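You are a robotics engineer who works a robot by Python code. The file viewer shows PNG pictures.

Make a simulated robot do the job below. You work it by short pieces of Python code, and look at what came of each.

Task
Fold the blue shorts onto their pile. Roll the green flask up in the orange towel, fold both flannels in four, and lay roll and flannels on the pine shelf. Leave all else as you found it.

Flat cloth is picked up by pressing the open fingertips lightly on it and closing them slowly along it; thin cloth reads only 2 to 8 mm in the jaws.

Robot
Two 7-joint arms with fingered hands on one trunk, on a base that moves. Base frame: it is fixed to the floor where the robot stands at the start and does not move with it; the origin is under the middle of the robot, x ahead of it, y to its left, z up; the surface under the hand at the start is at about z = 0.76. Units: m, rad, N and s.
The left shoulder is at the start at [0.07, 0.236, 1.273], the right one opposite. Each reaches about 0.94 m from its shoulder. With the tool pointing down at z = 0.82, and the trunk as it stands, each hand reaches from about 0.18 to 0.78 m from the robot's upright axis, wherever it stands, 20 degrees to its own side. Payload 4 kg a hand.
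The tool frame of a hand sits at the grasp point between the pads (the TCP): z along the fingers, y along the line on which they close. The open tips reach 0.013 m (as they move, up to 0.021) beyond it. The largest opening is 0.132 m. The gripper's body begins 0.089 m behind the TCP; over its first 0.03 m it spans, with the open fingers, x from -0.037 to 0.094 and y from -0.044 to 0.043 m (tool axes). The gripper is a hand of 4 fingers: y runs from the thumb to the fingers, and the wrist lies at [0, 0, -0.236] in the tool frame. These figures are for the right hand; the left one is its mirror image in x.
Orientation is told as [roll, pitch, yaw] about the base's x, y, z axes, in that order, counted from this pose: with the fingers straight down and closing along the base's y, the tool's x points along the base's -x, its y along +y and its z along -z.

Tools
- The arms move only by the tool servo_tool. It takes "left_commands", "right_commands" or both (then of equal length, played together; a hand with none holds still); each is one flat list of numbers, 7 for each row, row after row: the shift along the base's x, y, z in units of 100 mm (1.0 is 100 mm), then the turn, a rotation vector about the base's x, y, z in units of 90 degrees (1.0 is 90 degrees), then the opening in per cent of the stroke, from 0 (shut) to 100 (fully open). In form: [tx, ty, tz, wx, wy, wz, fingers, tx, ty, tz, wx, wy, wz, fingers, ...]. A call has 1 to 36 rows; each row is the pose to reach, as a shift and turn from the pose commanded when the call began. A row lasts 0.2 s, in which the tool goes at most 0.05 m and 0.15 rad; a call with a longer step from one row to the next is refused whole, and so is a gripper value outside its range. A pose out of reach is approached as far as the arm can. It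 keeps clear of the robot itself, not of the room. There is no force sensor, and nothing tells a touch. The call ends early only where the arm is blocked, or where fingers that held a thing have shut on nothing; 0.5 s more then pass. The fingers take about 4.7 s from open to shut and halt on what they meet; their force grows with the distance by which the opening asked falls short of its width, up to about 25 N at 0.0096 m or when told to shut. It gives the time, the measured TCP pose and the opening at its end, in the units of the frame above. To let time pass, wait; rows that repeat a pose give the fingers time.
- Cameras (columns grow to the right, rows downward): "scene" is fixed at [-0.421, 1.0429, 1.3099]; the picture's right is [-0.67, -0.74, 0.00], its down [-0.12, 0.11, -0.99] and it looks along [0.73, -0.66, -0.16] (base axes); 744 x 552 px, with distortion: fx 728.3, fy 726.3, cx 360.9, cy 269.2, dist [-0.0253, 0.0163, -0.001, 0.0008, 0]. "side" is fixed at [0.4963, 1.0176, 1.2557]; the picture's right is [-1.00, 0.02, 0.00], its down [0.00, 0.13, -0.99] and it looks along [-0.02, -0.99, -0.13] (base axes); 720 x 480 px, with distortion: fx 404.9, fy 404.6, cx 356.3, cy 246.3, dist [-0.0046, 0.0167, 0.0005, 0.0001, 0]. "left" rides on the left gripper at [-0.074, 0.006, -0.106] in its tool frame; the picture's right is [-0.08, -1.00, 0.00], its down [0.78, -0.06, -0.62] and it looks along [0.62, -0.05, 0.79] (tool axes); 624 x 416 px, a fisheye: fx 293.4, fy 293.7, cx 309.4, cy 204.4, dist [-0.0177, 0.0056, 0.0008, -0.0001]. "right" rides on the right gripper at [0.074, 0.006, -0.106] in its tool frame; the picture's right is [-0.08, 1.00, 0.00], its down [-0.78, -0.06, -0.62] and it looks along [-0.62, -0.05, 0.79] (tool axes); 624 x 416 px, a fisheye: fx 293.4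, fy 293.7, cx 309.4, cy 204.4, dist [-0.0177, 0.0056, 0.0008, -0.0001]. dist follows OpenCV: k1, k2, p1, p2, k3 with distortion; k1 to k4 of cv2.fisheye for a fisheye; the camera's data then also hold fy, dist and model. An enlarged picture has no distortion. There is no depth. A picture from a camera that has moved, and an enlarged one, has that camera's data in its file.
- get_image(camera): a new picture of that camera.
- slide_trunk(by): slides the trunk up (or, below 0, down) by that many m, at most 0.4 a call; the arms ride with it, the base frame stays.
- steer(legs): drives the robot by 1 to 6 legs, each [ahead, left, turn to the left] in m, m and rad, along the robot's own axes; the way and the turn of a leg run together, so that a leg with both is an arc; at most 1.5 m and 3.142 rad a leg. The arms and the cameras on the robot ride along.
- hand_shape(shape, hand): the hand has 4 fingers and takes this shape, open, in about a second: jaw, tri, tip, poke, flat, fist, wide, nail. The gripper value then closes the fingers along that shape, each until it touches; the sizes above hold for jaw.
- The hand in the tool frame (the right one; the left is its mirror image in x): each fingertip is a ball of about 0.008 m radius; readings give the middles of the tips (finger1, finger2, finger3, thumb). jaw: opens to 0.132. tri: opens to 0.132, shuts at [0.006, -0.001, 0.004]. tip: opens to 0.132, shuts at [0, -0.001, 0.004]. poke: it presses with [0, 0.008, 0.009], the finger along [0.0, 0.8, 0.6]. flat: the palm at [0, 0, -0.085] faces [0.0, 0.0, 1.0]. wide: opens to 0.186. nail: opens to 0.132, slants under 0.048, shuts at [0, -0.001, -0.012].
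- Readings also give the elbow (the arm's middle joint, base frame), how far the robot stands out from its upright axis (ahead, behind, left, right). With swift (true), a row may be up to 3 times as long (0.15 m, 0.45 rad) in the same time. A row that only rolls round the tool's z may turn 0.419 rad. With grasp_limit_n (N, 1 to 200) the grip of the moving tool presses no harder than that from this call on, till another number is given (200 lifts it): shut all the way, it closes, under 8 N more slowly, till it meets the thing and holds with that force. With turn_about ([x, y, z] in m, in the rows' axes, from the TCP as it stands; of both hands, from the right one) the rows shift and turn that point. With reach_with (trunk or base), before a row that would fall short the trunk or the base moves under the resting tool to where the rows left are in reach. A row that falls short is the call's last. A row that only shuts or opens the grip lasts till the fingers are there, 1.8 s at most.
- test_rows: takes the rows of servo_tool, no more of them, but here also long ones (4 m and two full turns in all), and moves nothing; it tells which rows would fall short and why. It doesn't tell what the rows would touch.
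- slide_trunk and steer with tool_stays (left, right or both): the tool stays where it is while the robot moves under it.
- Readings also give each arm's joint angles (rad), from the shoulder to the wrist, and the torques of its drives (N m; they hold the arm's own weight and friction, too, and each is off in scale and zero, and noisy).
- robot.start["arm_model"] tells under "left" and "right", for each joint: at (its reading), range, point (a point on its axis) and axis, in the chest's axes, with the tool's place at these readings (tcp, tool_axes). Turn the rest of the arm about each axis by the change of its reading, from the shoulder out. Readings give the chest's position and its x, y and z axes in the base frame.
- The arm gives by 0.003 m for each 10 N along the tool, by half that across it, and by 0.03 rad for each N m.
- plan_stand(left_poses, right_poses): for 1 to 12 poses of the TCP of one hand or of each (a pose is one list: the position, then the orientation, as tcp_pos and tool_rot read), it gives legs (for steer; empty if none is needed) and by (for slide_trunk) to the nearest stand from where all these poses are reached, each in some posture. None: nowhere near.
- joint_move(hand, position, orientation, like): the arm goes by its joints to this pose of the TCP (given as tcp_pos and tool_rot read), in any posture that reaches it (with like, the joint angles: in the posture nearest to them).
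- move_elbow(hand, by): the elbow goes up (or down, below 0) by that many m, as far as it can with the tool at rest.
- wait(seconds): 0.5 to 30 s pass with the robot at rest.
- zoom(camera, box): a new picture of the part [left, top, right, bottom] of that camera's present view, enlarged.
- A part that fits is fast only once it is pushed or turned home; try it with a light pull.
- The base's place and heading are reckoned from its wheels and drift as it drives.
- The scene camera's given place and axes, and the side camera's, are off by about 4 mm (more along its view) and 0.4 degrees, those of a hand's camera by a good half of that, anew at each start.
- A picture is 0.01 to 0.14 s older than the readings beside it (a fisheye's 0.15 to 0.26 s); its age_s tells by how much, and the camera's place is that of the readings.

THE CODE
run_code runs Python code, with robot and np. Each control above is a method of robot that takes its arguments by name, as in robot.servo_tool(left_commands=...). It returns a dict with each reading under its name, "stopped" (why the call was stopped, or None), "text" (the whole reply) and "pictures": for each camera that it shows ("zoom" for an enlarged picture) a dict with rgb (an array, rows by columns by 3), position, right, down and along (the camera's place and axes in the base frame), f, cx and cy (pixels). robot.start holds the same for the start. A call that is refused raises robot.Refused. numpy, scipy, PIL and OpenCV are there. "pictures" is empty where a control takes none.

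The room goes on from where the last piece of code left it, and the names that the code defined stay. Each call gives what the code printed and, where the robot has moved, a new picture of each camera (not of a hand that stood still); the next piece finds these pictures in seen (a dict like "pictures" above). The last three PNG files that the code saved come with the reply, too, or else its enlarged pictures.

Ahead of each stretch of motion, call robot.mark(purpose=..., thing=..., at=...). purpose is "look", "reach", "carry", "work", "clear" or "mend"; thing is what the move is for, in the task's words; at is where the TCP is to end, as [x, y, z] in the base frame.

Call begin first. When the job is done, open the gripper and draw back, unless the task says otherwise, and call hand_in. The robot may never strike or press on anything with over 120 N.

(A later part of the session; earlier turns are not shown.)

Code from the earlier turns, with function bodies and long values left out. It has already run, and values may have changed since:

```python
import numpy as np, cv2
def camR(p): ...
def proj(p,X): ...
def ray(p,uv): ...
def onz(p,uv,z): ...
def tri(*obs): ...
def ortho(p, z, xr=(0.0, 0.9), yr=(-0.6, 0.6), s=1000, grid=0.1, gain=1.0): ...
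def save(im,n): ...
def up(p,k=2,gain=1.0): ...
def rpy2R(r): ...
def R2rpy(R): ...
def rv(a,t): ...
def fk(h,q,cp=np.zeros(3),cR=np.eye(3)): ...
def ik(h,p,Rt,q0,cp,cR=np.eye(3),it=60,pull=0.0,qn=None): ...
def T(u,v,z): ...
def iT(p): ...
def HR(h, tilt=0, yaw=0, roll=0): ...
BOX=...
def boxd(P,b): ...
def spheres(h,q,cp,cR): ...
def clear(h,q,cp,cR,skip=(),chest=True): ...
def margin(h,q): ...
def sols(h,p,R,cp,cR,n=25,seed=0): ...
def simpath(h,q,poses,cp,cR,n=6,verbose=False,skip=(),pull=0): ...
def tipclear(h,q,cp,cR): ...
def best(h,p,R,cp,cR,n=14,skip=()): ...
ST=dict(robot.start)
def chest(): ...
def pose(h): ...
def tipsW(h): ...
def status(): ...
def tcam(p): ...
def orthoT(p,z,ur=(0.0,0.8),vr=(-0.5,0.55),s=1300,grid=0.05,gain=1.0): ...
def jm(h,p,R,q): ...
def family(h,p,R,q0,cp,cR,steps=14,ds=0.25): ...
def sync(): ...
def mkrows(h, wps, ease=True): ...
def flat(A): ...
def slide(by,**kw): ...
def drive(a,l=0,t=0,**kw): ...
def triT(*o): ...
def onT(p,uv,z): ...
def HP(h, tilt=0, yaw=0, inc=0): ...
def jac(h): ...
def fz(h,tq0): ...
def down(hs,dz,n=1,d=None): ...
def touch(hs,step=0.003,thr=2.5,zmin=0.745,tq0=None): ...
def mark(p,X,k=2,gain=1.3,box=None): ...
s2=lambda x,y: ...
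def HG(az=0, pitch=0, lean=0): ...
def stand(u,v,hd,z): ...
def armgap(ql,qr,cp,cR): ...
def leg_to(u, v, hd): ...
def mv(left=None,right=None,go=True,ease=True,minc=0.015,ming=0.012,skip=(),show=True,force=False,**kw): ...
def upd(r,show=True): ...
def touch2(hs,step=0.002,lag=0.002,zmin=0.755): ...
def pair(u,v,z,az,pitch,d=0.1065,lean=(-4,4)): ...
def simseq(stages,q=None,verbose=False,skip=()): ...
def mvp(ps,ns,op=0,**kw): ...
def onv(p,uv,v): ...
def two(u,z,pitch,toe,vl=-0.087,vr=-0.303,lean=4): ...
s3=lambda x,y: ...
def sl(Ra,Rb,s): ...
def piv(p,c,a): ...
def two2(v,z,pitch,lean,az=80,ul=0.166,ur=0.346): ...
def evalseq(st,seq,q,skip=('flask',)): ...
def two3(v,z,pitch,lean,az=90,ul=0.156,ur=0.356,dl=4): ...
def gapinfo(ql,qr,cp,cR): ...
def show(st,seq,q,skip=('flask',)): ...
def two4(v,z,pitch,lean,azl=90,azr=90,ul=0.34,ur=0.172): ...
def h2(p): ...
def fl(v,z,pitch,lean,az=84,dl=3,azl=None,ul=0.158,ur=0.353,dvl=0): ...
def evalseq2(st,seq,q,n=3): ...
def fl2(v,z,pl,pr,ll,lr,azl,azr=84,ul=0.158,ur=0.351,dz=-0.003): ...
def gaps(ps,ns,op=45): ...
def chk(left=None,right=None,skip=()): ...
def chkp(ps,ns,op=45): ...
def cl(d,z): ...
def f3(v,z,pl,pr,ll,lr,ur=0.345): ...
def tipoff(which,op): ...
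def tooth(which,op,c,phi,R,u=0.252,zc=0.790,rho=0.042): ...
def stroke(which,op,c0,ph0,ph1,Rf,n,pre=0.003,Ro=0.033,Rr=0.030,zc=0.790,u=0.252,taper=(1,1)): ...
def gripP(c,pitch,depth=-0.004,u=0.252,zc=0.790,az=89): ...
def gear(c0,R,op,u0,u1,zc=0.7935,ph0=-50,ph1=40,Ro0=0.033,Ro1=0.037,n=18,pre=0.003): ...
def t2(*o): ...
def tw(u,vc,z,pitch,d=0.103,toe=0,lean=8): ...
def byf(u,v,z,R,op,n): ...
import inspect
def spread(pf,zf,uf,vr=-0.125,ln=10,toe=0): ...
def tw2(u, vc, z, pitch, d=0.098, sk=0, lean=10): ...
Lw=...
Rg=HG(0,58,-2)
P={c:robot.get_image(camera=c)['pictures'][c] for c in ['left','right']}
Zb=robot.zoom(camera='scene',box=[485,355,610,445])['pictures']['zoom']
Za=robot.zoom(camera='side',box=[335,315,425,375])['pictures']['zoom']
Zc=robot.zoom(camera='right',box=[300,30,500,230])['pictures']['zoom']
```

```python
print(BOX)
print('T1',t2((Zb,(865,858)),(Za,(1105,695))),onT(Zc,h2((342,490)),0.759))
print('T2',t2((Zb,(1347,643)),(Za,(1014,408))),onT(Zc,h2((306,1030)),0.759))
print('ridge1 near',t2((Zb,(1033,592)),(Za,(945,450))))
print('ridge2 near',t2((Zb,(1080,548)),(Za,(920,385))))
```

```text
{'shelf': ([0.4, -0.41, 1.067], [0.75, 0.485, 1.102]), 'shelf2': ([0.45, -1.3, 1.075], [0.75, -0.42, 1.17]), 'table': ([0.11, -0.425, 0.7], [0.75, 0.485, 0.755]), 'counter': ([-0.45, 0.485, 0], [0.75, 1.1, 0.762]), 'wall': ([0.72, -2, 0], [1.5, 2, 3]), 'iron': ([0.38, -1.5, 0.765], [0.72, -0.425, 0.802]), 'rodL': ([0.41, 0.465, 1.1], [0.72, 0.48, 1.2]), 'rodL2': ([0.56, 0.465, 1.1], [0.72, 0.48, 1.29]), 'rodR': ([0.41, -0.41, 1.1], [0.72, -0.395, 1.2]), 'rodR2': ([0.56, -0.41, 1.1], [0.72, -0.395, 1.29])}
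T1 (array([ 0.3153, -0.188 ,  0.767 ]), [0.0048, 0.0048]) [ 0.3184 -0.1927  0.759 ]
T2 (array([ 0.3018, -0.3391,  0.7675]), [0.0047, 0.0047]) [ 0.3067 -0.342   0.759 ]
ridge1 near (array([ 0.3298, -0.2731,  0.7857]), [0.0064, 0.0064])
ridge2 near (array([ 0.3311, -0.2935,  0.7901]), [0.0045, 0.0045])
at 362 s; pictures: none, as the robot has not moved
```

```python
def fp(uL,vL,uR,vR,z,toe,pitch,lean,op):
    RL=HG(-toe,pitch,-lean); RR=HG(toe,pitch,lean)
    return {'left':(T(uL,vL,z)-RL@tipoff('finger',op),RL),'right':(T(uR,vR,z)-RR@tipoff('finger',op),RR)}
qn={h:np.array(ST[h+'_joint angles']) for h in ['left','right']}
for st,toe in [((-0.34,-0.25,0,1.39),40),((-0.34,-0.25,0,1.39),30),((-0.35,-0.25,0,1.34),40)]:
    print(st,toe)
    seq=[fp(0.30,-0.18,0.29,-0.36,0.86,toe,10,5,50),fp(0.335,-0.207,0.325,-0.340,0.765,toe,-3,0,50),fp(0.27,-0.16,0.265,-0.345,0.765,25,-3,0,50),fp(0.19,-0.14,0.19,-0.345,0.765,15,-2,0,45),fp(0.14,-0.14,0.14,-0.345,0.765,12,35,4,36),fp(0.105,-0.14,0.105,-0.345,0.765,10,60,6,0)]
    show(st,seq,qn,skip=())
```

```text
(-0.34, -0.25, 0, 1.39) 40
 l [ 1.14  0.34 -1.53  1.05 -1.1  -0.19  1.48] (0.106, 'shelf', 'wrist') e0.000 elb[0.04 0.07 1.25] r [ 1.26  0.44 -1.78  1.18 -0.97 -0.05  1.59] (0.117, 'shelf', 'palm') e0.000 elb[ 0.04 -0.61  1.28] 
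       (0.104, 'cam', 'cam', array([ 0.21, -0.2 ,  0.97]), array([ 0.2 , -0.34,  0.97]))
 l [ 1.29 -0.14 -2.57  0.62 -0.66  0.55  2.08] (0.069, 'shelf', 'wrist') e0.040 elb[ 0.05 -0.08  1.27] r [ 1.21 -0.13 -2.57  0.44 -0.73  0.6   1.91] (0.077, 'shelf', 'wrist') e0.023 elb[ 0.04 -0.42  1.24] 
       (0.009, 'cam', 'cam', array([ 0.23, -0.25,  0.9 ]), array([ 0.24, -0.3 ,  0.89]))
 l [ 1.3  -0.02 -2.46  0.82 -0.74  0.36  2.24] (0.084, 'table', 'palm') e0.000 elb[ 0.06 -0.04  1.28] r [ 1.26  0.03 -2.28  0.81 -0.87  0.24  2.1 ] (0.084, 'table', 'palm') e0.000 elb[ 0.05 -0.47  1.26] 
       (0.024, 'cam', 'cam', array([ 0.21, -0.22,  0.88]), array([ 0.21, -0.29,  0.88]))
 l [ 1.35  0.19 -2.35  1.27 -0.75  0.03  2.49] (0.083, 'table', 'palm') e0.000 elb[0.06 0.03 1.29] r [ 1.27  0.21 -2.17  1.22 -0.88 -0.05  2.39] (0.083, 'table', 'palm') e0.000 elb[ 0.05 -0.53  1.27] 
       (0.025, 'cam', 'cam', array([ 0.14, -0.21,  0.88]), array([ 0.14, -0.28,  0.88]))
 l [ 1.19  0.39 -2.57  1.67  0.15 -0.84  2.17] (0.061, 'table', 'palm') e0.000 elb[0.02 0.1  1.25] r [ 1.14  0.41 -2.47  1.66  0.11 -0.85  2.11] (0.061, 'table', 'palm') e0.000 elb[ 0.01 -0.61  1.23] 
       (0.062, 'cam', 'cam', array([ 0.04, -0.19,  0.85]), array([ 0.04, -0.3 ,  0.85]))
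 l [ 0.78  0.39 -2.56  1.42  1.21 -0.84  1.34] (0.066, 'table', 'palm') e0.000 elb[-0.06  0.1   1.14] r [ 0.78  0.35 -2.56  1.41  1.2  -0.87  1.34] (0.066, 'table', 'palm') e0.000 elb[-0.06 -0.59  1.14] 
       (0.069, 'cam', 'cam', array([-0.01, -0.19,  0.82]), array([-0.01, -0.3 ,  0.82]))
(-0.34, -0.25, 0, 1.39) 30
 l [ 1.07  0.35 -1.39  1.08 -1.14 -0.33  1.61] (0.115, 'shelf', 'wrist') e0.000 elb[0.03 0.07 1.23] r [ 1.23  0.45 -1.73  1.23 -0.99 -0.14  1.77] (0.127, 'shelf', 'palm') e0.000 elb[ 0.03 -0.61  1.28] 
       (0.075, 'cam', 'cam', array([ 0.22, -0.21,  0.97]), array([ 0.21, -0.33,  0.97]))
 l [ 1.27 -0.16 -2.57  0.58 -0.67  0.57  2.24] (0.074, 'shelf', 'wrist') e0.039 elb[ 0.05 -0.09  1.27] r [ 1.19 -0.15 -2.57  0.41 -0.74  0.61  2.08] (0.081, 'shelf', 'wrist') e0.029 elb[ 0.04 -0.42  1.24] 
       (-0.012, 'cam', 'cam', array([ 0.24, -0.26,  0.9 ]), array([ 0.25, -0.29,  0.89]))
 l [ 1.32 -0.03 -2.5   0.83 -0.71  0.38  2.28] (0.084, 'table', 'palm') e0.000 elb[ 0.06 -0.04  1.28] r [ 1.27  0.03 -2.31  0.82 -0.85  0.26  2.13] (0.084, 'table', 'palm') e0.000 elb[ 0.05 -0.47  1.27] 
       (0.024, 'cam', 'cam', array([ 0.21, -0.22,  0.88]), array([ 0.21, -0.29,  0.88]))
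 l [ 1.37  0.17 -2.39  1.28 -0.72  0.05  2.52] (0.083, 'table', 'palm') e0.000 elb[0.06 0.02 1.3 ] r [ 1.28  0.2  -2.2   1.23 -0.86 -0.03  2.41] (0.083, 'table', 'palm') e0.000 elb[ 0.05 -0.53  1.27] 
       (0.025, 'cam', 'cam', array([ 0.14, -0.21,  0.88]), array([ 0.14, -0.28,  0.88]))
 l [ 1.19  0.4  -2.56  1.67  0.15 -0.84  2.16] (0.061, 'table', 'palm') e0.000 elb[0.02 0.1  1.24] r [ 1.16  0.4  -2.49  1.66  0.11 -0.86  2.14] (0.061, 'table', 'palm') e0.000 elb[ 0.02 -0.6   1.24] 
       (0.062, 'cam', 'cam', array([ 0.04, -0.19,  0.85]), array([ 0.04, -0.3 ,  0.85]))
 l [ 0.78  0.39 -2.56  1.42  1.21 -0.84  1.34] (0.066, 'table', 'palm') e0.000 elb[-0.06  0.1   1.14] r [ 0.78  0.35 -2.56  1.41  1.2  -0.87  1.34] (0.066, 'table', 'palm') e0.000 elb[-0.06 -0.59  1.14] 
       (0.069, 'cam', 'cam', array([-0.01, -0.19,  0.82]), array([-0.01, -0.3 ,  0.82]))
(-0.35, -0.25, 0, 1.34) 40
 l [ 1.21  0.36 -1.48  1.1  -1.2  -0.19  1.52] (0.106, 'shelf', 'wrist') e0.000 elb[0.03 0.08 1.22] r [ 1.33  0.47 -1.74  1.24 -1.06 -0.04  1.63] (0.117, 'shelf', 'palm') e0.000 elb[ 0.03 -0.62  1.26] 
       (0.104, 'cam', 'cam', array([ 0.21, -0.2 ,  0.97]), array([ 0.2 , -0.34,  0.97]))
 l [ 1.23 -0.25 -2.57  0.28 -0.86  0.72  1.86] (0.067, 'shelf', 'wrist') e0.032 elb[ 0.02 -0.12  1.2 ] r [ 1.23 -0.18 -2.57  0.31 -0.87  0.68  1.79] (0.072, 'shelf', 'wrist') e0.002 elb[ 0.03 -0.41  1.2 ] 
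       (0.006, 'cam', 'cam', array([ 0.25, -0.25,  0.89]), array([ 0.25, -0.3 ,  0.88]))
 l [ 1.14  0.13 -1.61  0.74 -1.24 -0.2   1.72] (0.083, 'shelf', 'wrist') e0.000 elb[ 0.03 -0.    1.19] r [ 1.24  0.14 -1.88  0.85 -1.14 -0.01  1.89] (0.083, 'shelf', 'wrist') e0.000 elb[ 0.04 -0.51  1.22] 
       (0.024, 'cam', 'cam', array([ 0.21, -0.22,  0.88]), array([ 0.21, -0.29,  0.88]))
 l [ 1.04  0.38 -1.53  1.26 -1.29 -0.4   2.13] (0.083, 'table', 'palm') e0.000 elb[0.01 0.08 1.17] r [ 1.18  0.32 -1.79  1.28 -1.16 -0.23  2.26] (0.083, 'table', 'palm') e0.000 elb[ 0.03 -0.57  1.21] 
       (0.025, 'cam', 'cam', array([ 0.14, -0.21,  0.88]), array([ 0.14, -0.28,  0.88]))
 l [ 0.81  0.75 -1.85  1.82  0.01 -0.86  1.59] (0.061, 'table', 'palm') e0.000 elb[-0.09  0.2   1.15] r [ 1.03  0.64 -2.12  1.81 -0.   -0.89  1.84] (0.061, 'table', 'palm') e0.000 elb[-0.04 -0.67  1.17] 
       (0.062, 'cam', 'cam', array([ 0.04, -0.19,  0.85]), array([ 0.04, -0.3 ,  0.85]))
 l [ 0.67  0.61 -2.19  1.65  1.11 -0.68  1.03] (0.066, 'table', 'palm') e0.000 elb[-0.11  0.16  1.1 ] r [ 0.88  0.41 -2.56  1.61  1.27 -0.9   1.2 ] (0.066, 'table', 'palm') e0.000 elb[-0.05 -0.61  1.11] 
       (0.069, 'cam', 'cam', array([-0.01, -0.19,  0.82]), array([-0.01, -0.3 ,  0.82]))
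at 362 s; pictures: none, as the robot has not moved
```

```python
def one(h,u,v,z,toe,pitch,lean,op):
    s=1 if h=='right' else -1
    R=HG(s*toe,pitch,s*lean); return (T(u,v,z)-R@tipoff('finger',op),R)
for st in [(-0.29,-0.25,0,1.39),(-0.31,-0.25,0,1.35)]:
    print(st)
    seq=[{'left':one('left',0.29,-0.19,0.86,15,10,3,50),'right':one('right',0.25,-0.40,0.88,20,15,5,50)},
         {'left':one('left',0.338,-0.211,0.765,15,-1.5,0,50),'right':one('right',0.29,-0.41,0.84,20,5,5,50)},
         fp(0.29,-0.15,0.325,-0.34,0.765,20,-1.5,0,50),fp(0.19,-0.14,0.19,-0.345,0.765,15,-1,0,45),fp(0.14,-0.14,0.14,-0.345,0.765,12,35,4,36),fp(0.105,-0.14,0.105,-0.345,0.765,10,60,6,0),tw2(0.2,-0.24,0.87,35,lean=12),tw2(0.33,-0.24,0.79,10,lean=12)]
    show(st,seq,qn,skip=())
```

```text
(-0.29, -0.25, 0, 1.39)
 l [ 0.77  0.34 -1.    1.36 -1.35 -0.8   1.93] (0.122, 'shelf', 'wrist') e0.000 elb[0.02 0.08 1.16] r [ 1.16  0.77 -1.71  1.77 -0.91 -0.43  2.05] (0.182, 'table', 'palm') e0.000 elb[ 0.03 -0.71  1.28] 
       (0.082, 'cam', 'cam', array([ 0.22, -0.25,  0.97]), array([ 0.17, -0.36,  0.99]))
 l [ 0.99 -0.18 -1.    0.11 -0.98 -0.64  1.24] (0.052, 'shelf', 'wrist') e0.000 elb[ 0.07 -0.1   1.22] r [ 1.19  0.57 -1.72  1.38 -1.03 -0.2   1.97] (0.122, 'shelf', 'wrist') e0.000 elb[ 0.06 -0.65  1.27] 
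       (0.086, 'cam', 'cam', array([ 0.29, -0.28,  0.88]), array([ 0.22, -0.36,  0.96]))
 l [ 0.97  0.23 -1.47  0.89 -1.17 -0.41  1.77] (0.054, 'shelf', 'wrist') e0.000 elb[0.06 0.03 1.2 ] r [ 1.11  0.06 -1.83  0.64 -1.07 -0.05  1.85] (0.058, 'shelf', 'wrist') e0.000 elb[ 0.09 -0.48  1.23] 
       (0.03, 'cam', 'cam', array([ 0.23, -0.21,  0.88]), array([ 0.27, -0.28,  0.88]))
 l [ 0.83  0.44 -1.44  1.37 -1.22 -0.58  2.09] (0.083, 'table', 'palm') e0.000 elb[0.02 0.1  1.17] r [ 1.02  0.38 -1.75  1.38 -1.1  -0.41  2.26] (0.083, 'table', 'palm') e0.000 elb[ 0.06 -0.59  1.21] 
       (0.026, 'cam', 'cam', array([ 0.14, -0.21,  0.88]), array([ 0.14, -0.28,  0.88]))
 l [ 0.65  0.72 -1.92  1.76  0.32 -0.84  1.38] (0.061, 'table', 'palm') e0.000 elb[-0.06  0.19  1.16] r [ 0.9   0.58 -2.25  1.75  0.3  -0.92  1.68] (0.061, 'table', 'palm') e0.000 elb[ 0.   -0.66  1.19] 
       (0.062, 'cam', 'cam', array([ 0.04, -0.19,  0.85]), array([ 0.04, -0.3 ,  0.85]))
 l [ 0.48  0.54 -2.18  1.49  1.21 -0.59  1.  ] (0.066, 'table', 'palm') e0.000 elb[-0.09  0.14  1.11] r [ 0.68  0.35 -2.56  1.43  1.38 -0.86  1.16] (0.066, 'table', 'palm') e0.000 elb[-0.03 -0.59  1.11] 
       (0.069, 'cam', 'cam', array([-0.01, -0.19,  0.82]), array([-0.01, -0.3 ,  0.82]))
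 l [ 0.87  0.81 -1.7   1.95 -0.23 -0.9   1.87] (0.083, 'table', 'palm') e0.000 elb[-0.03  0.21  1.22] r [ 1.07  0.71 -1.93  1.94 -0.24 -0.92  2.08] (0.083, 'table', 'palm') e0.000 elb[ 0.02 -0.69  1.24] 
       (0.045, 'cam', 'cam', array([ 0.13, -0.2 ,  0.97]), array([ 0.13, -0.28,  0.97]))
 l [ 1.01  0.33 -1.5   0.92 -0.88 -0.22  1.98] (0.07, 'shelf', 'wrist') e0.000 elb[0.07 0.07 1.21] r [ 1.09  0.28 -1.71  0.92 -0.81 -0.13  2.14] (0.071, 'shelf', 'wrist') e0.000 elb[ 0.08 -0.55  1.23] 
       (0.045, 'cam', 'cam', array([ 0.31, -0.2 ,  0.91]), array([ 0.31, -0.28,  0.91]))
(-0.31, -0.25, 0, 1.35)
 l [ 0.85  0.32 -0.98  1.35 -1.46 -0.77  2.  ] (0.121, 'shelf', 'wrist') e0.000 elb[0.02 0.07 1.14] r [ 1.23  0.77 -1.67  1.78 -1.01 -0.38  2.1 ] (0.182, 'table', 'palm') e0.000 elb[ 0.01 -0.71  1.26] 
       (0.082, 'cam', 'cam', array([ 0.22, -0.25,  0.97]), array([ 0.17, -0.36,  0.99]))
 l [ 1.07 -0.19 -0.99  0.1  -1.06 -0.65  1.28] (0.05, 'shelf', 'wrist') e0.000 elb[ 0.06 -0.11  1.2 ] r [ 1.25  0.57 -1.69  1.38 -1.11 -0.16  1.99] (0.122, 'shelf', 'wrist') e0.000 elb[ 0.05 -0.65  1.25] 
       (0.086, 'cam', 'cam', array([ 0.29, -0.28,  0.88]), array([ 0.22, -0.36,  0.96]))
 l [ 1.03  0.23 -1.42  0.9  -1.26 -0.41  1.79] (0.054, 'shelf', 'wrist') e0.000 elb[0.06 0.03 1.18] r [ 1.18  0.07 -1.81  0.67 -1.13 -0.03  1.86] (0.059, 'shelf', 'wrist') e0.000 elb[ 0.08 -0.48  1.21] 
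       (0.03, 'cam', 'cam', array([ 0.23, -0.21,  0.88]), array([ 0.27, -0.28,  0.88]))
 l [ 0.89  0.44 -1.38  1.41 -1.33 -0.56  2.15] (0.083, 'table', 'palm') e0.000 elb[0.02 0.1  1.15] r [ 1.09  0.39 -1.72  1.43 -1.18 -0.38  2.3 ] (0.083, 'table', 'palm') e0.000 elb[ 0.05 -0.59  1.19] 
       (0.026, 'cam', 'cam', array([ 0.14, -0.21,  0.88]), array([ 0.14, -0.28,  0.88]))
 l [ 0.67  0.78 -1.81  1.87  0.19 -0.89  1.4 ] (0.061, 'table', 'palm') e0.000 elb[-0.08  0.21  1.14] r [ 0.96  0.65 -2.17  1.86  0.17 -0.95  1.71] (0.061, 'table', 'palm') e0.000 elb[-0.01 -0.68  1.17] 
       (0.062, 'cam', 'cam', array([ 0.04, -0.19,  0.85]), array([ 0.04, -0.3 ,  0.85]))
 l [ 0.52  0.62 -2.11  1.65  1.18 -0.6   0.9 ] (0.066, 'table', 'palm') e0.000 elb[-0.11  0.17  1.09] r [ 0.78  0.4  -2.56  1.6   1.41 -0.88  1.08] (0.066, 'table', 'palm') e0.000 elb[-0.03 -0.6   1.1 ] 
       (0.069, 'cam', 'cam', array([-0.01, -0.19,  0.82]), array([-0.01, -0.3 ,  0.82]))
 l [ 0.87  0.83 -1.54  2.   -0.47 -0.91  1.99] (0.083, 'table', 'palm') e0.000 elb[-0.04  0.22  1.19] r [ 1.12  0.73 -1.83  1.98 -0.46 -0.9   2.21] (0.083, 'table', 'palm') e0.000 elb[ 0.01 -0.7   1.22] 
       (0.045, 'cam', 'cam', array([ 0.13, -0.2 ,  0.98]), array([ 0.13, -0.28,  0.97]))
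 l [ 1.05  0.33 -1.42  0.93 -0.98 -0.25  1.96] (0.069, 'shelf', 'wrist') e0.000 elb[0.05 0.07 1.19] r [ 1.16  0.29 -1.7   0.94 -0.88 -0.11  2.16] (0.071, 'shelf', 'wrist') e0.000 elb[ 0.07 -0.55  1.21] 
       (0.045, 'cam', 'cam', array([ 0.31, -0.2 ,  0.91]), array([ 0.31, -0.28,  0.91]))
at 362 s; pictures: none, as the robot has not moved
```

```python
robot.mark(purpose='reach',thing='teal flannel',at=list(map(float,T(0.27,-0.19,0.84))))
Lw=[(T(0.05,0.12,0.85),HG(-4,42,-4),48,5),(T(0.12,0.08,0.895),HG(-10,24,-4),50,6),(T(0.185,0.04,0.895),HG(-15,10,-3),50,6)]
Rw=[(T(0.15,-0.19,0.905),HG(20,14,6),50,15)]
r=mv(left=Lw,right=Rw,show=False)
if r and not r['stopped']:
    r=drive(*leg_to(-0.29,-0.27,0)); print(r['stopped'])
    r=slide(-0.05); print(r['stopped'])
P={c:robot.get_image(camera=c)['pictures'][c] for c in ['left','right']}
a=orthoT(P['left'],0.758,(0.08,0.5),(-0.47,-0.08),1900,0.05,1.2); b=orthoT(P['right'],0.758,(0.08,0.5),(-0.47,-0.08),1900,0.05,1.2)
save(np.hstack([np.array(a),np.array(b)]),'a_o')
```

```text
left rows 17 maxstep 0.019 0.064 sim [ 1.05  0.43 -1.36  1.44 -1.29 -0.52  2.14] (0.141, 'table', 'palm') 0.18 0.0
right rows 17 maxstep 0.007 0.058 sim [ 1.24  0.73 -1.7   1.76 -0.99 -0.36  2.13] (0.158, 'chest', 'wrist') 0.37 0.0
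t 368.0 base [-0.2716, -0.2923, 0.078] chest(T) [-0.292 -0.268  1.39 ]
left T [ 0.2588 -0.1901  0.8948] open 0.0648 q [ 1.05  0.43 -1.36  1.45 -1.29 -0.53  2.16] (0.125, 'shelf', 'palm') tq [29.76, 0.56, 5.53, 2.3, 0.3, -0.11, 0.07]
right T [ 0.2214 -0.421   0.9043] open 0.0648 q [ 1.25  0.74 -1.72  1.78 -0.99 -0.36  2.13] (0.168, 'shelf', 'palm') tq [14.89, 2.2, 7.59, 1.58, 0.7, -0.24, 0.0]
None
t 369.2 base [-0.2717, -0.2922, 0.078] chest(T) [-0.293 -0.267  1.341]
left T [ 0.2588 -0.1892  0.8453] open 0.0648 q [ 1.04  0.43 -1.35  1.45 -1.29 -0.53  2.15] (0.122, 'shelf', 'wrist') tq [29.17, -0.51, 5.32, 1.94, 0.43, -0.05, -0.04]
right T [ 0.2208 -0.4203  0.855 ] open 0.0648 q [ 1.25  0.74 -1.71  1.77 -0.99 -0.36  2.13] (0.165, 'table', 'palm') tq [14.87, 1.27, 7.49, 1.24, 0.78, -0.23, -0.08]
None
at 369 s; pictures: scene, right, left, side, a_o.png
```

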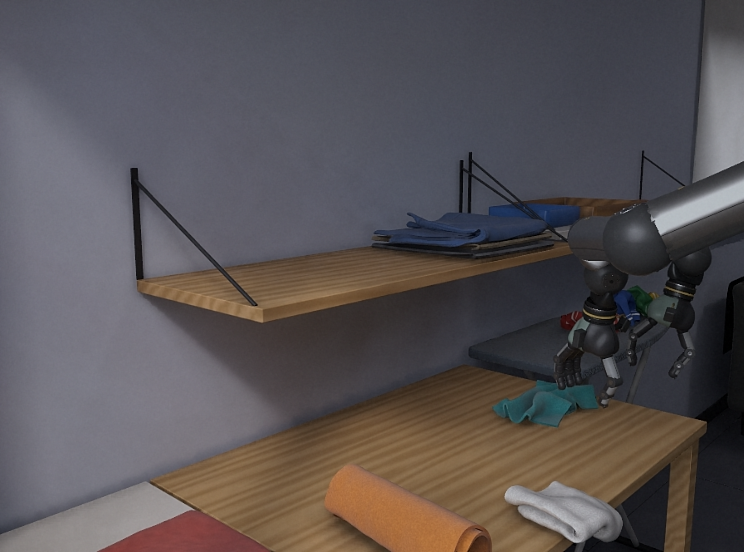

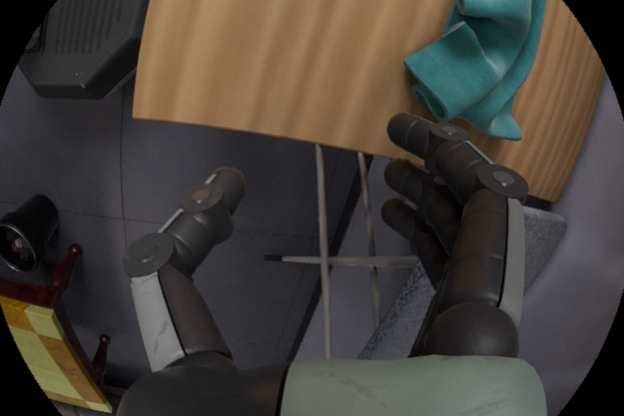

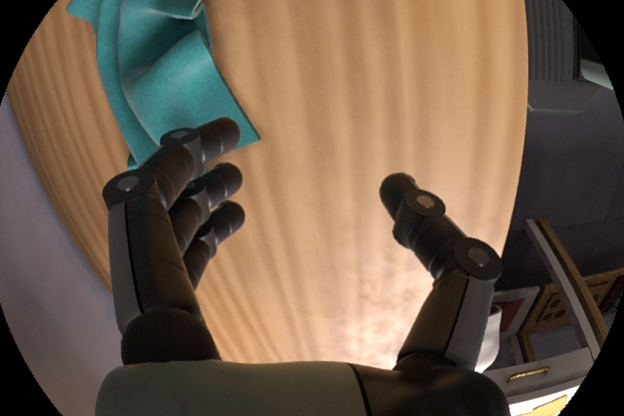

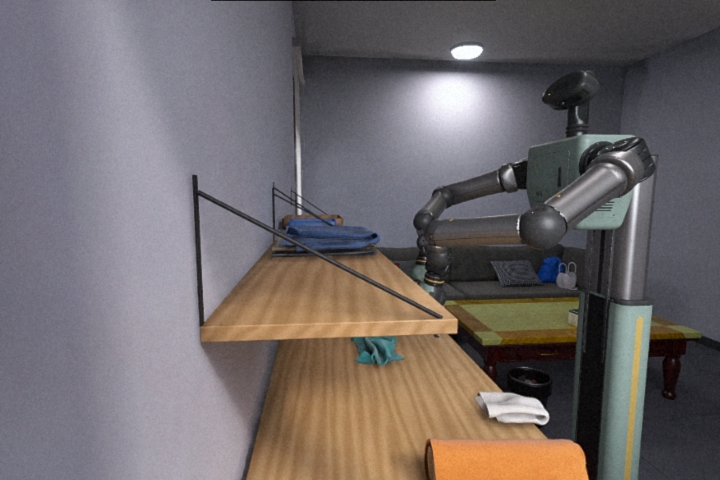

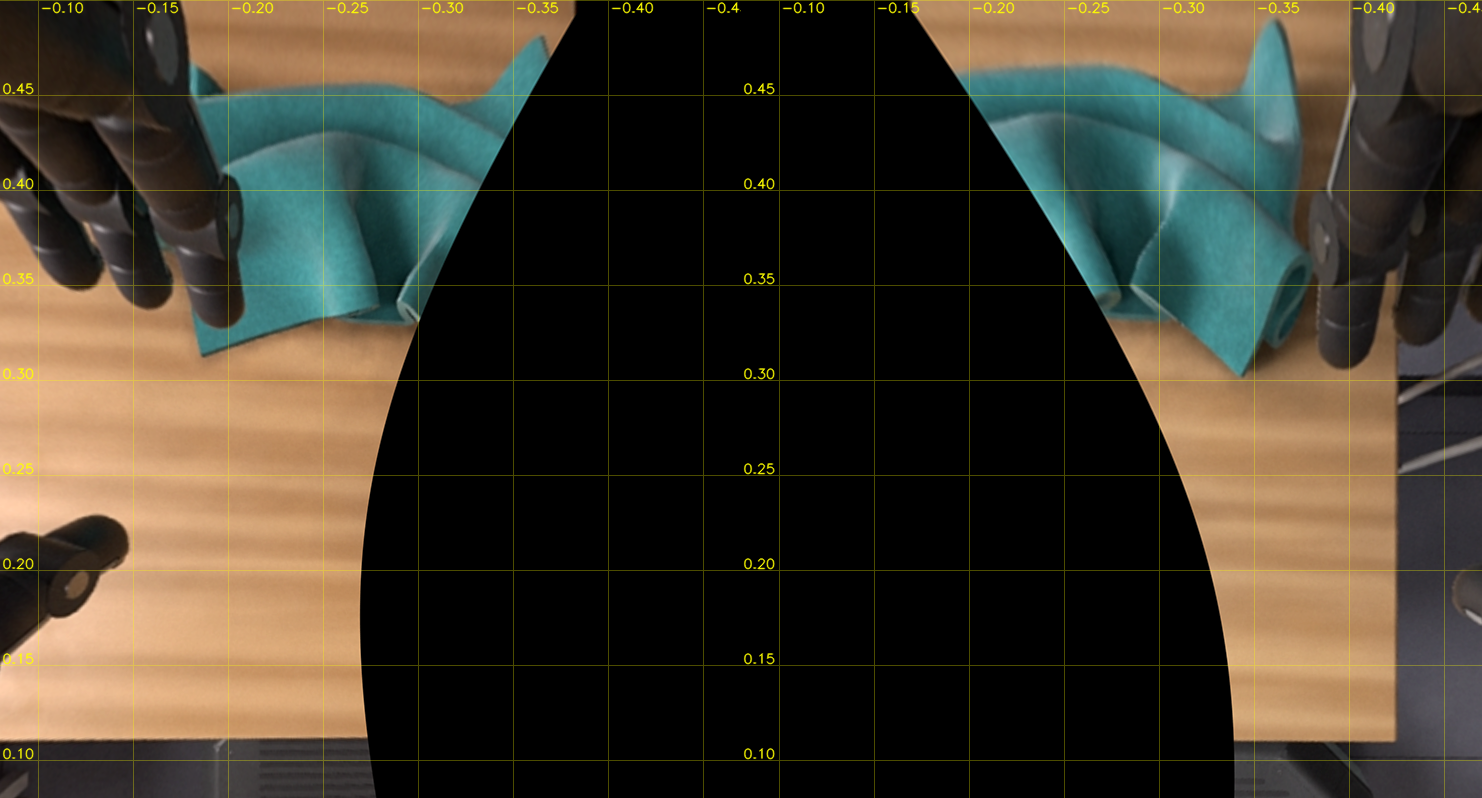

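```python
def w1(h,u,v,z,toe,pitch,lean,op,n): p,R=one(h,u,v,z,toe,pitch,lean,op); return (p,R,op,n)
Lw=[w1('left',0.334,-0.201,0.80,8,1,0,50,6),w1('left',0.338,-0.203,0.7648,6,-1.5,0,50,5)]
robot.mark(purpose='reach',thing='teal flannel',at=list(map(float,Lw[-1][0])))
tq0=np.array(ST['left_joint torques'])
r=mv(left=Lw)
print('fz',fz('left',tq0),iT(tipsW('left')).round(4))
save(up(robot.get_image(camera='left')['pictures']['left'],2,1.2),'a_left')
```

```text
left rows 11 maxstep 0.012 0.049 sim [ 1.09  0.04 -1.43  0.61 -1.24 -0.35  1.95] (0.037, 'shelf', 'wrist') 0.15 0.0
t 371.9 base [-0.2717, -0.2922, 0.078] chest(T) [-0.293 -0.268  1.341]
left T [ 0.2981 -0.1993  0.7721] open 0.0645 q [ 1.08  0.06 -1.42  0.65 -1.25 -0.37  1.96] (0.04, 'shelf', 'wrist') tq [29.25, -1.98, 2.78, 1.55, 0.31, 0.15, 0.02]
right T [ 0.2209 -0.4206  0.8545] open 0.0648 q [ 1.25  0.74 -1.71  1.77 -0.99 -0.36  2.13] (0.164, 'table', 'palm') tq [14.57, 1.26, 7.56, 1.42, 0.72, -0.01, -0.06]
fz 3.8848293643546414 [[ 0.3355 -0.2267  0.7665]
 [ 0.337  -0.2032  0.7663]
 [ 0.3407 -0.1811  0.7665]
 [ 0.2559 -0.1946  0.77  ]]
at 372 s; pictures: scene, left, side, a_left.png
```

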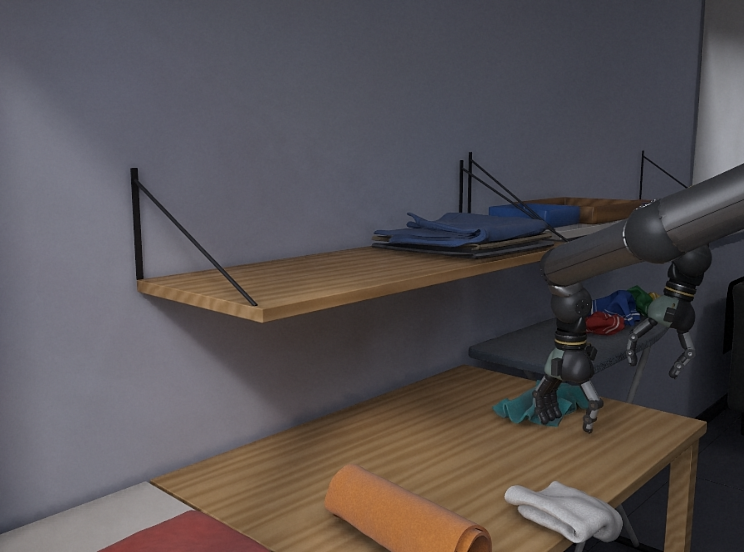

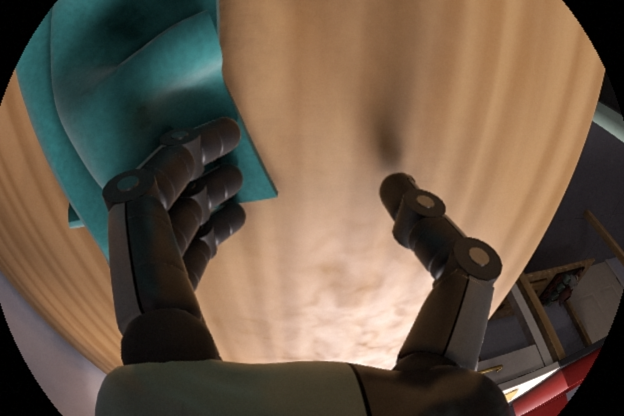

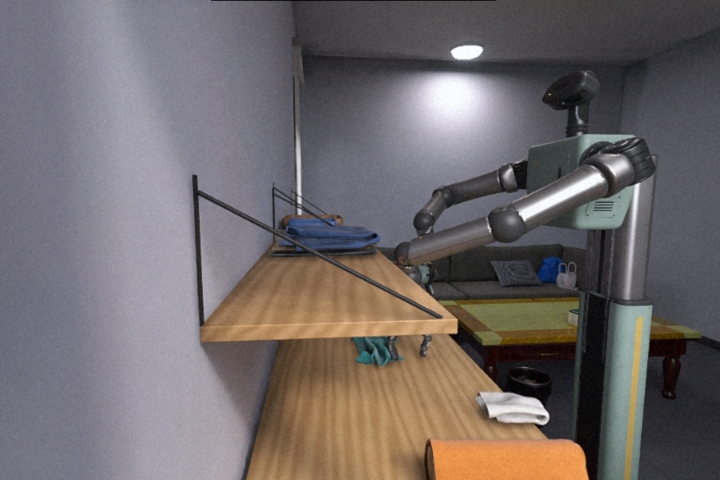

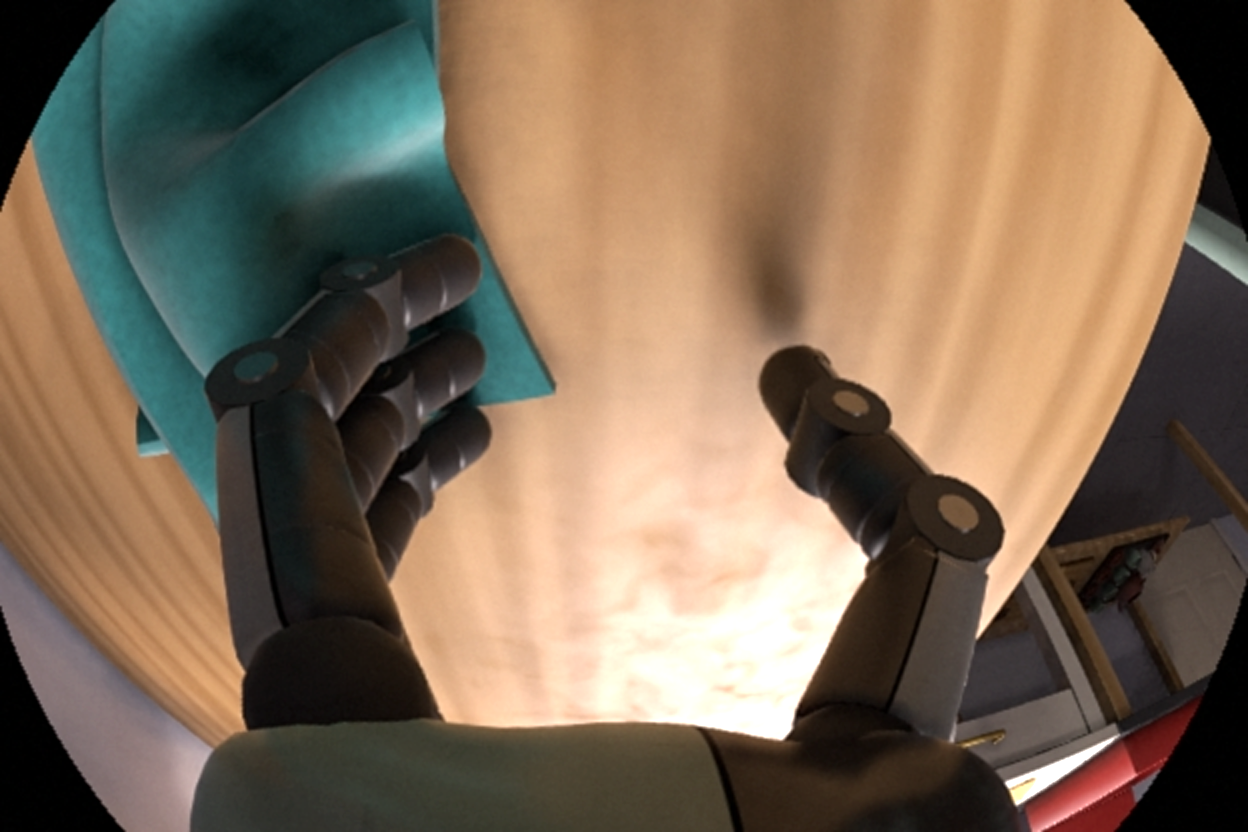

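```python
Lw=[w1('left',0.315,-0.175,0.7642,12,-1.5,0,50,5),w1('left',0.283,-0.14,0.7642,19,-1.5,0,50,6)]
Rw=[w1('right',0.30,-0.375,0.84,14,4,2,50,6),w1('right',0.318,-0.348,0.815,10,-1,0,50,5)]
robot.mark(purpose='work',thing='teal flannel',at=list(map(float,Lw[-1][0])))
r=mv(left=Lw,right=Rw)
P={c:robot.get_image(camera=c)['pictures'][c] for c in ['left','right']}
a=orthoT(P['left'],0.758,(0.2,0.5),(-0.43,-0.08),2000,0.05,1.3); b=orthoT(P['right'],0.758,(0.2,0.5),(-0.43,-0.08),2000,0.05,1.3)
save(np.hstack([np.array(a),np.array(b)]),'a_o'); save(up(P['right'],2,1.3),'a_right')
```

```text
left rows 11 maxstep 0.011 0.028 sim [ 1.02  0.37 -1.43  1.12 -1.29 -0.41  1.9 ] (0.038, 'shelf', 'wrist') 0.18 0.0
right rows 11 maxstep 0.012 0.047 sim [ 1.27  0.21 -1.74  1.05 -1.24 -0.14  2.24] (0.069, 'shelf', 'wrist') 0.23 0.0
armgap 0.055
t 374.6 base [-0.2717, -0.2922, 0.078] chest(T) [-0.293 -0.267  1.341]
left T [ 0.2465 -0.1278  0.772 ] open 0.0651 q [ 1.01  0.38 -1.41  1.14 -1.29 -0.44  1.9 ] (0.085, 'shelf', 'wrist') tq [24.81, 2.19, 3.0, 1.16, -0.37, -0.09, 0.14]
right T [ 0.278  -0.3543  0.8204] open 0.0648 q [ 1.26  0.21 -1.72  1.06 -1.25 -0.15  2.24] (0.069, 'shelf', 'wrist') tq [19.05, -0.99, 6.36, 0.3, 0.09, 0.0, -0.05]
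at 375 s; pictures: scene, right, left, side, a_o.png, a_right.png
```

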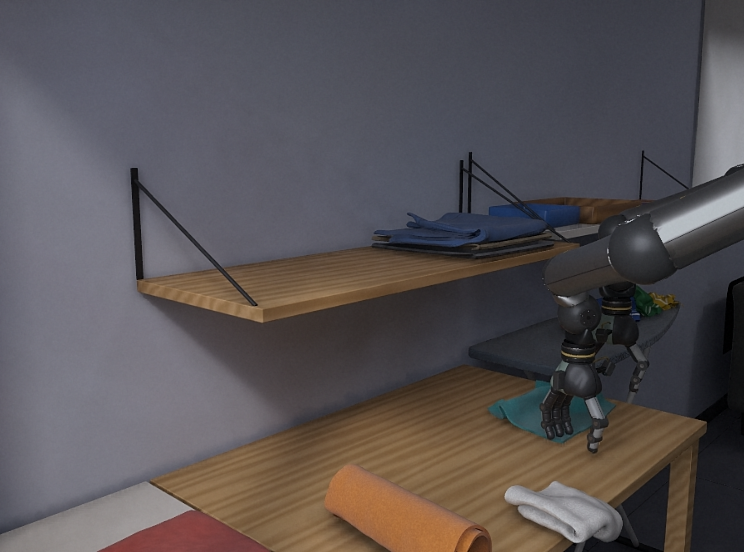

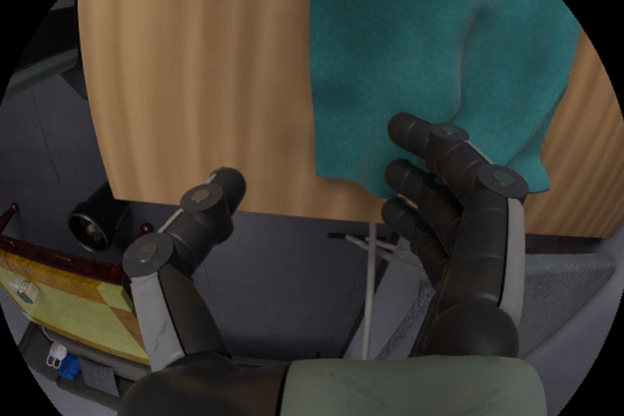

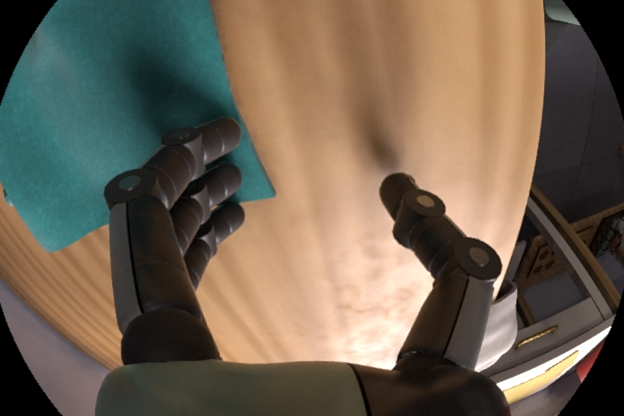

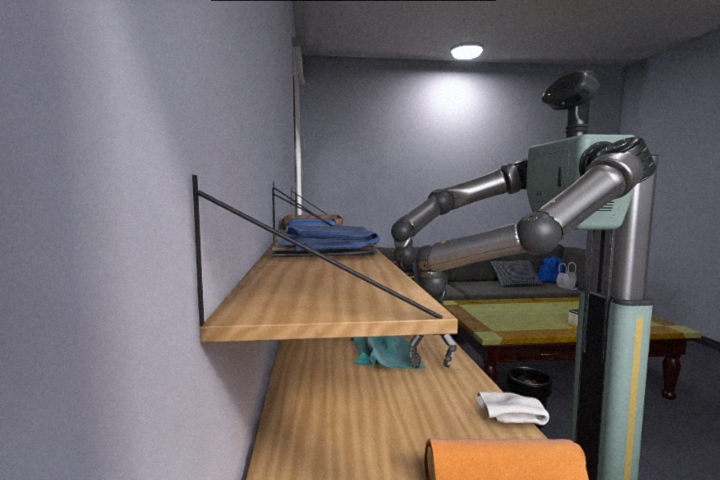

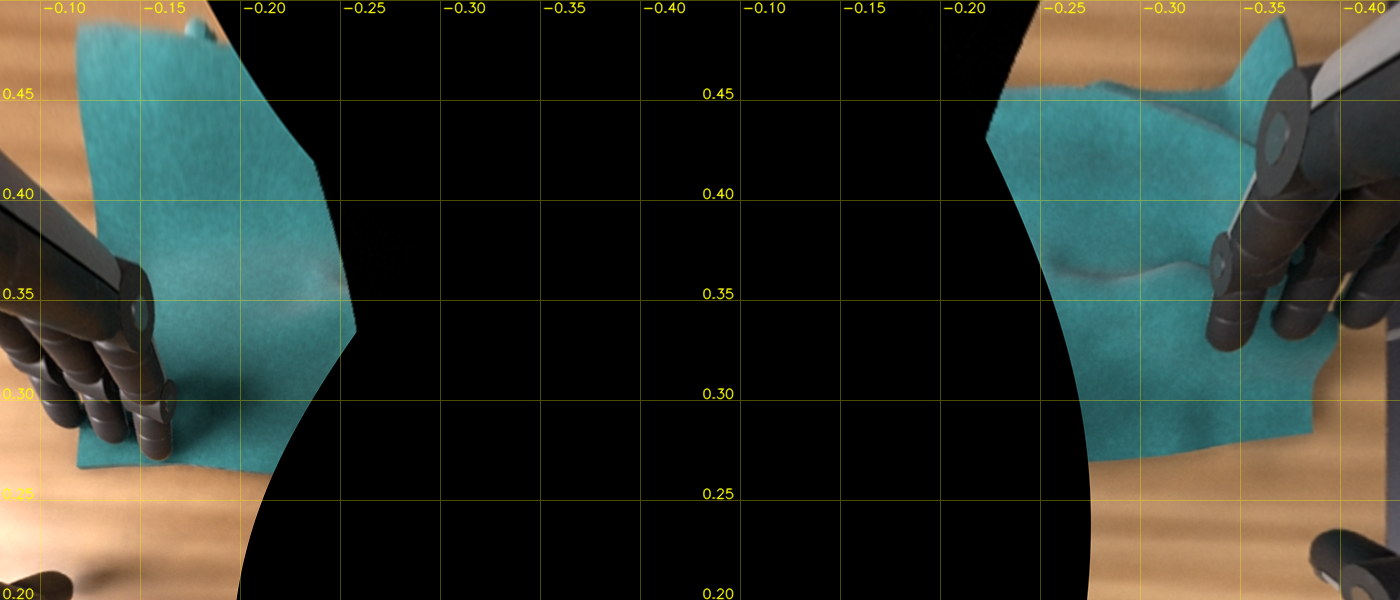

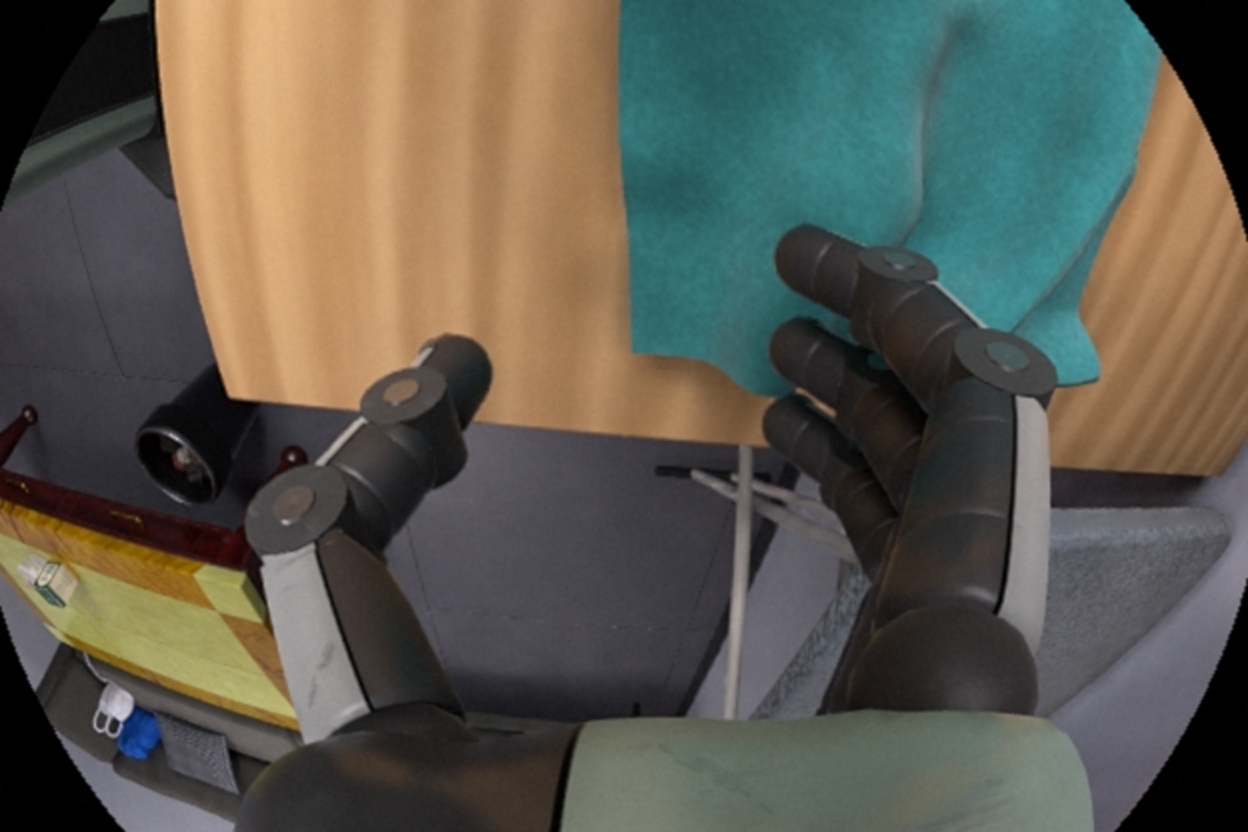

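```python
Lw=[w1('left',0.285,-0.140,0.774,18,-1.5,0,50,2),w1('left',0.294,-0.141,0.774,15,-1.5,0,50,2),w1('left',0.296,-0.142,0.7645,13,-1.5,0,50,3)]
Rw=[w1('right',0.309,-0.362,0.787,10,-1.5,0,50,4),w1('right',0.308,-0.364,0.7645,10,-1.5,0,50,4)]
robot.mark(purpose='reach',thing='teal flannel',at=list(map(float,Rw[-1][0])))
tq0=np.array(ST['right_joint torques'])
r=mv(left=Lw,right=Rw)
print('fz',fz('right',tq0),iT(tipsW('left')).round(4),iT(tipsW('right')).round(4))
P={c:robot.get_image(camera=c)['pictures'][c] for c in ['left','right']}
a=orthoT(P['left'],0.758,(0.2,0.5),(-0.43,-0.08),2000,0.05,1.3); b=orthoT(P['right'],0.758,(0.2,0.5),(-0.43,-0.08),2000,0.05,1.5)
save(np.hstack([np.array(a),np.array(b)]),'a_o'); save(up(P['right'],2,1.5),'a_right')
```

```text
left rows 8 maxstep 0.005 0.027 sim [ 1.02  0.33 -1.4   1.05 -1.3  -0.42  1.96] (0.072, 'shelf', 'wrist') 0.15 0.0
right rows 8 maxstep 0.011 0.003 sim [ 1.19  0.21 -1.76  0.98 -1.16 -0.15  2.17] (0.068, 'shelf', 'wrist') 0.22 0.0
armgap 0.039
t 376.7 base [-0.2717, -0.2922, 0.078] chest(T) [-0.294 -0.266  1.341]
left T [ 0.2564 -0.1326  0.7719] open 0.0651 q [ 1.01  0.34 -1.39  1.06 -1.3  -0.43  1.97] (0.075, 'shelf', 'wrist') tq [28.32, -0.05, 4.06, 1.89, 0.18, 0.17, 0.01]
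right T [ 0.2696 -0.3693  0.7748] open 0.0645 q [ 1.19  0.22 -1.74  1.01 -1.16 -0.18  2.17] (0.074, 'shelf', 'wrist') tq [13.31, -0.16, 3.94, 0.38, 0.05, 0.22, -0.02]
fz 10.786205987182312 [[ 0.2898 -0.1634  0.766 ]
 [ 0.2968 -0.1414  0.7659]
 [ 0.3019 -0.1198  0.766 ]
 [ 0.2151 -0.1228  0.77  ]] [[ 0.3047 -0.3403  0.769 ]
 [ 0.3084 -0.3631  0.7705]
 [ 0.3137 -0.3846  0.7696]
 [ 0.2282 -0.3765  0.7714]]
at 377 s; pictures: scene, right, left, side, a_o.png, a_right.png
```

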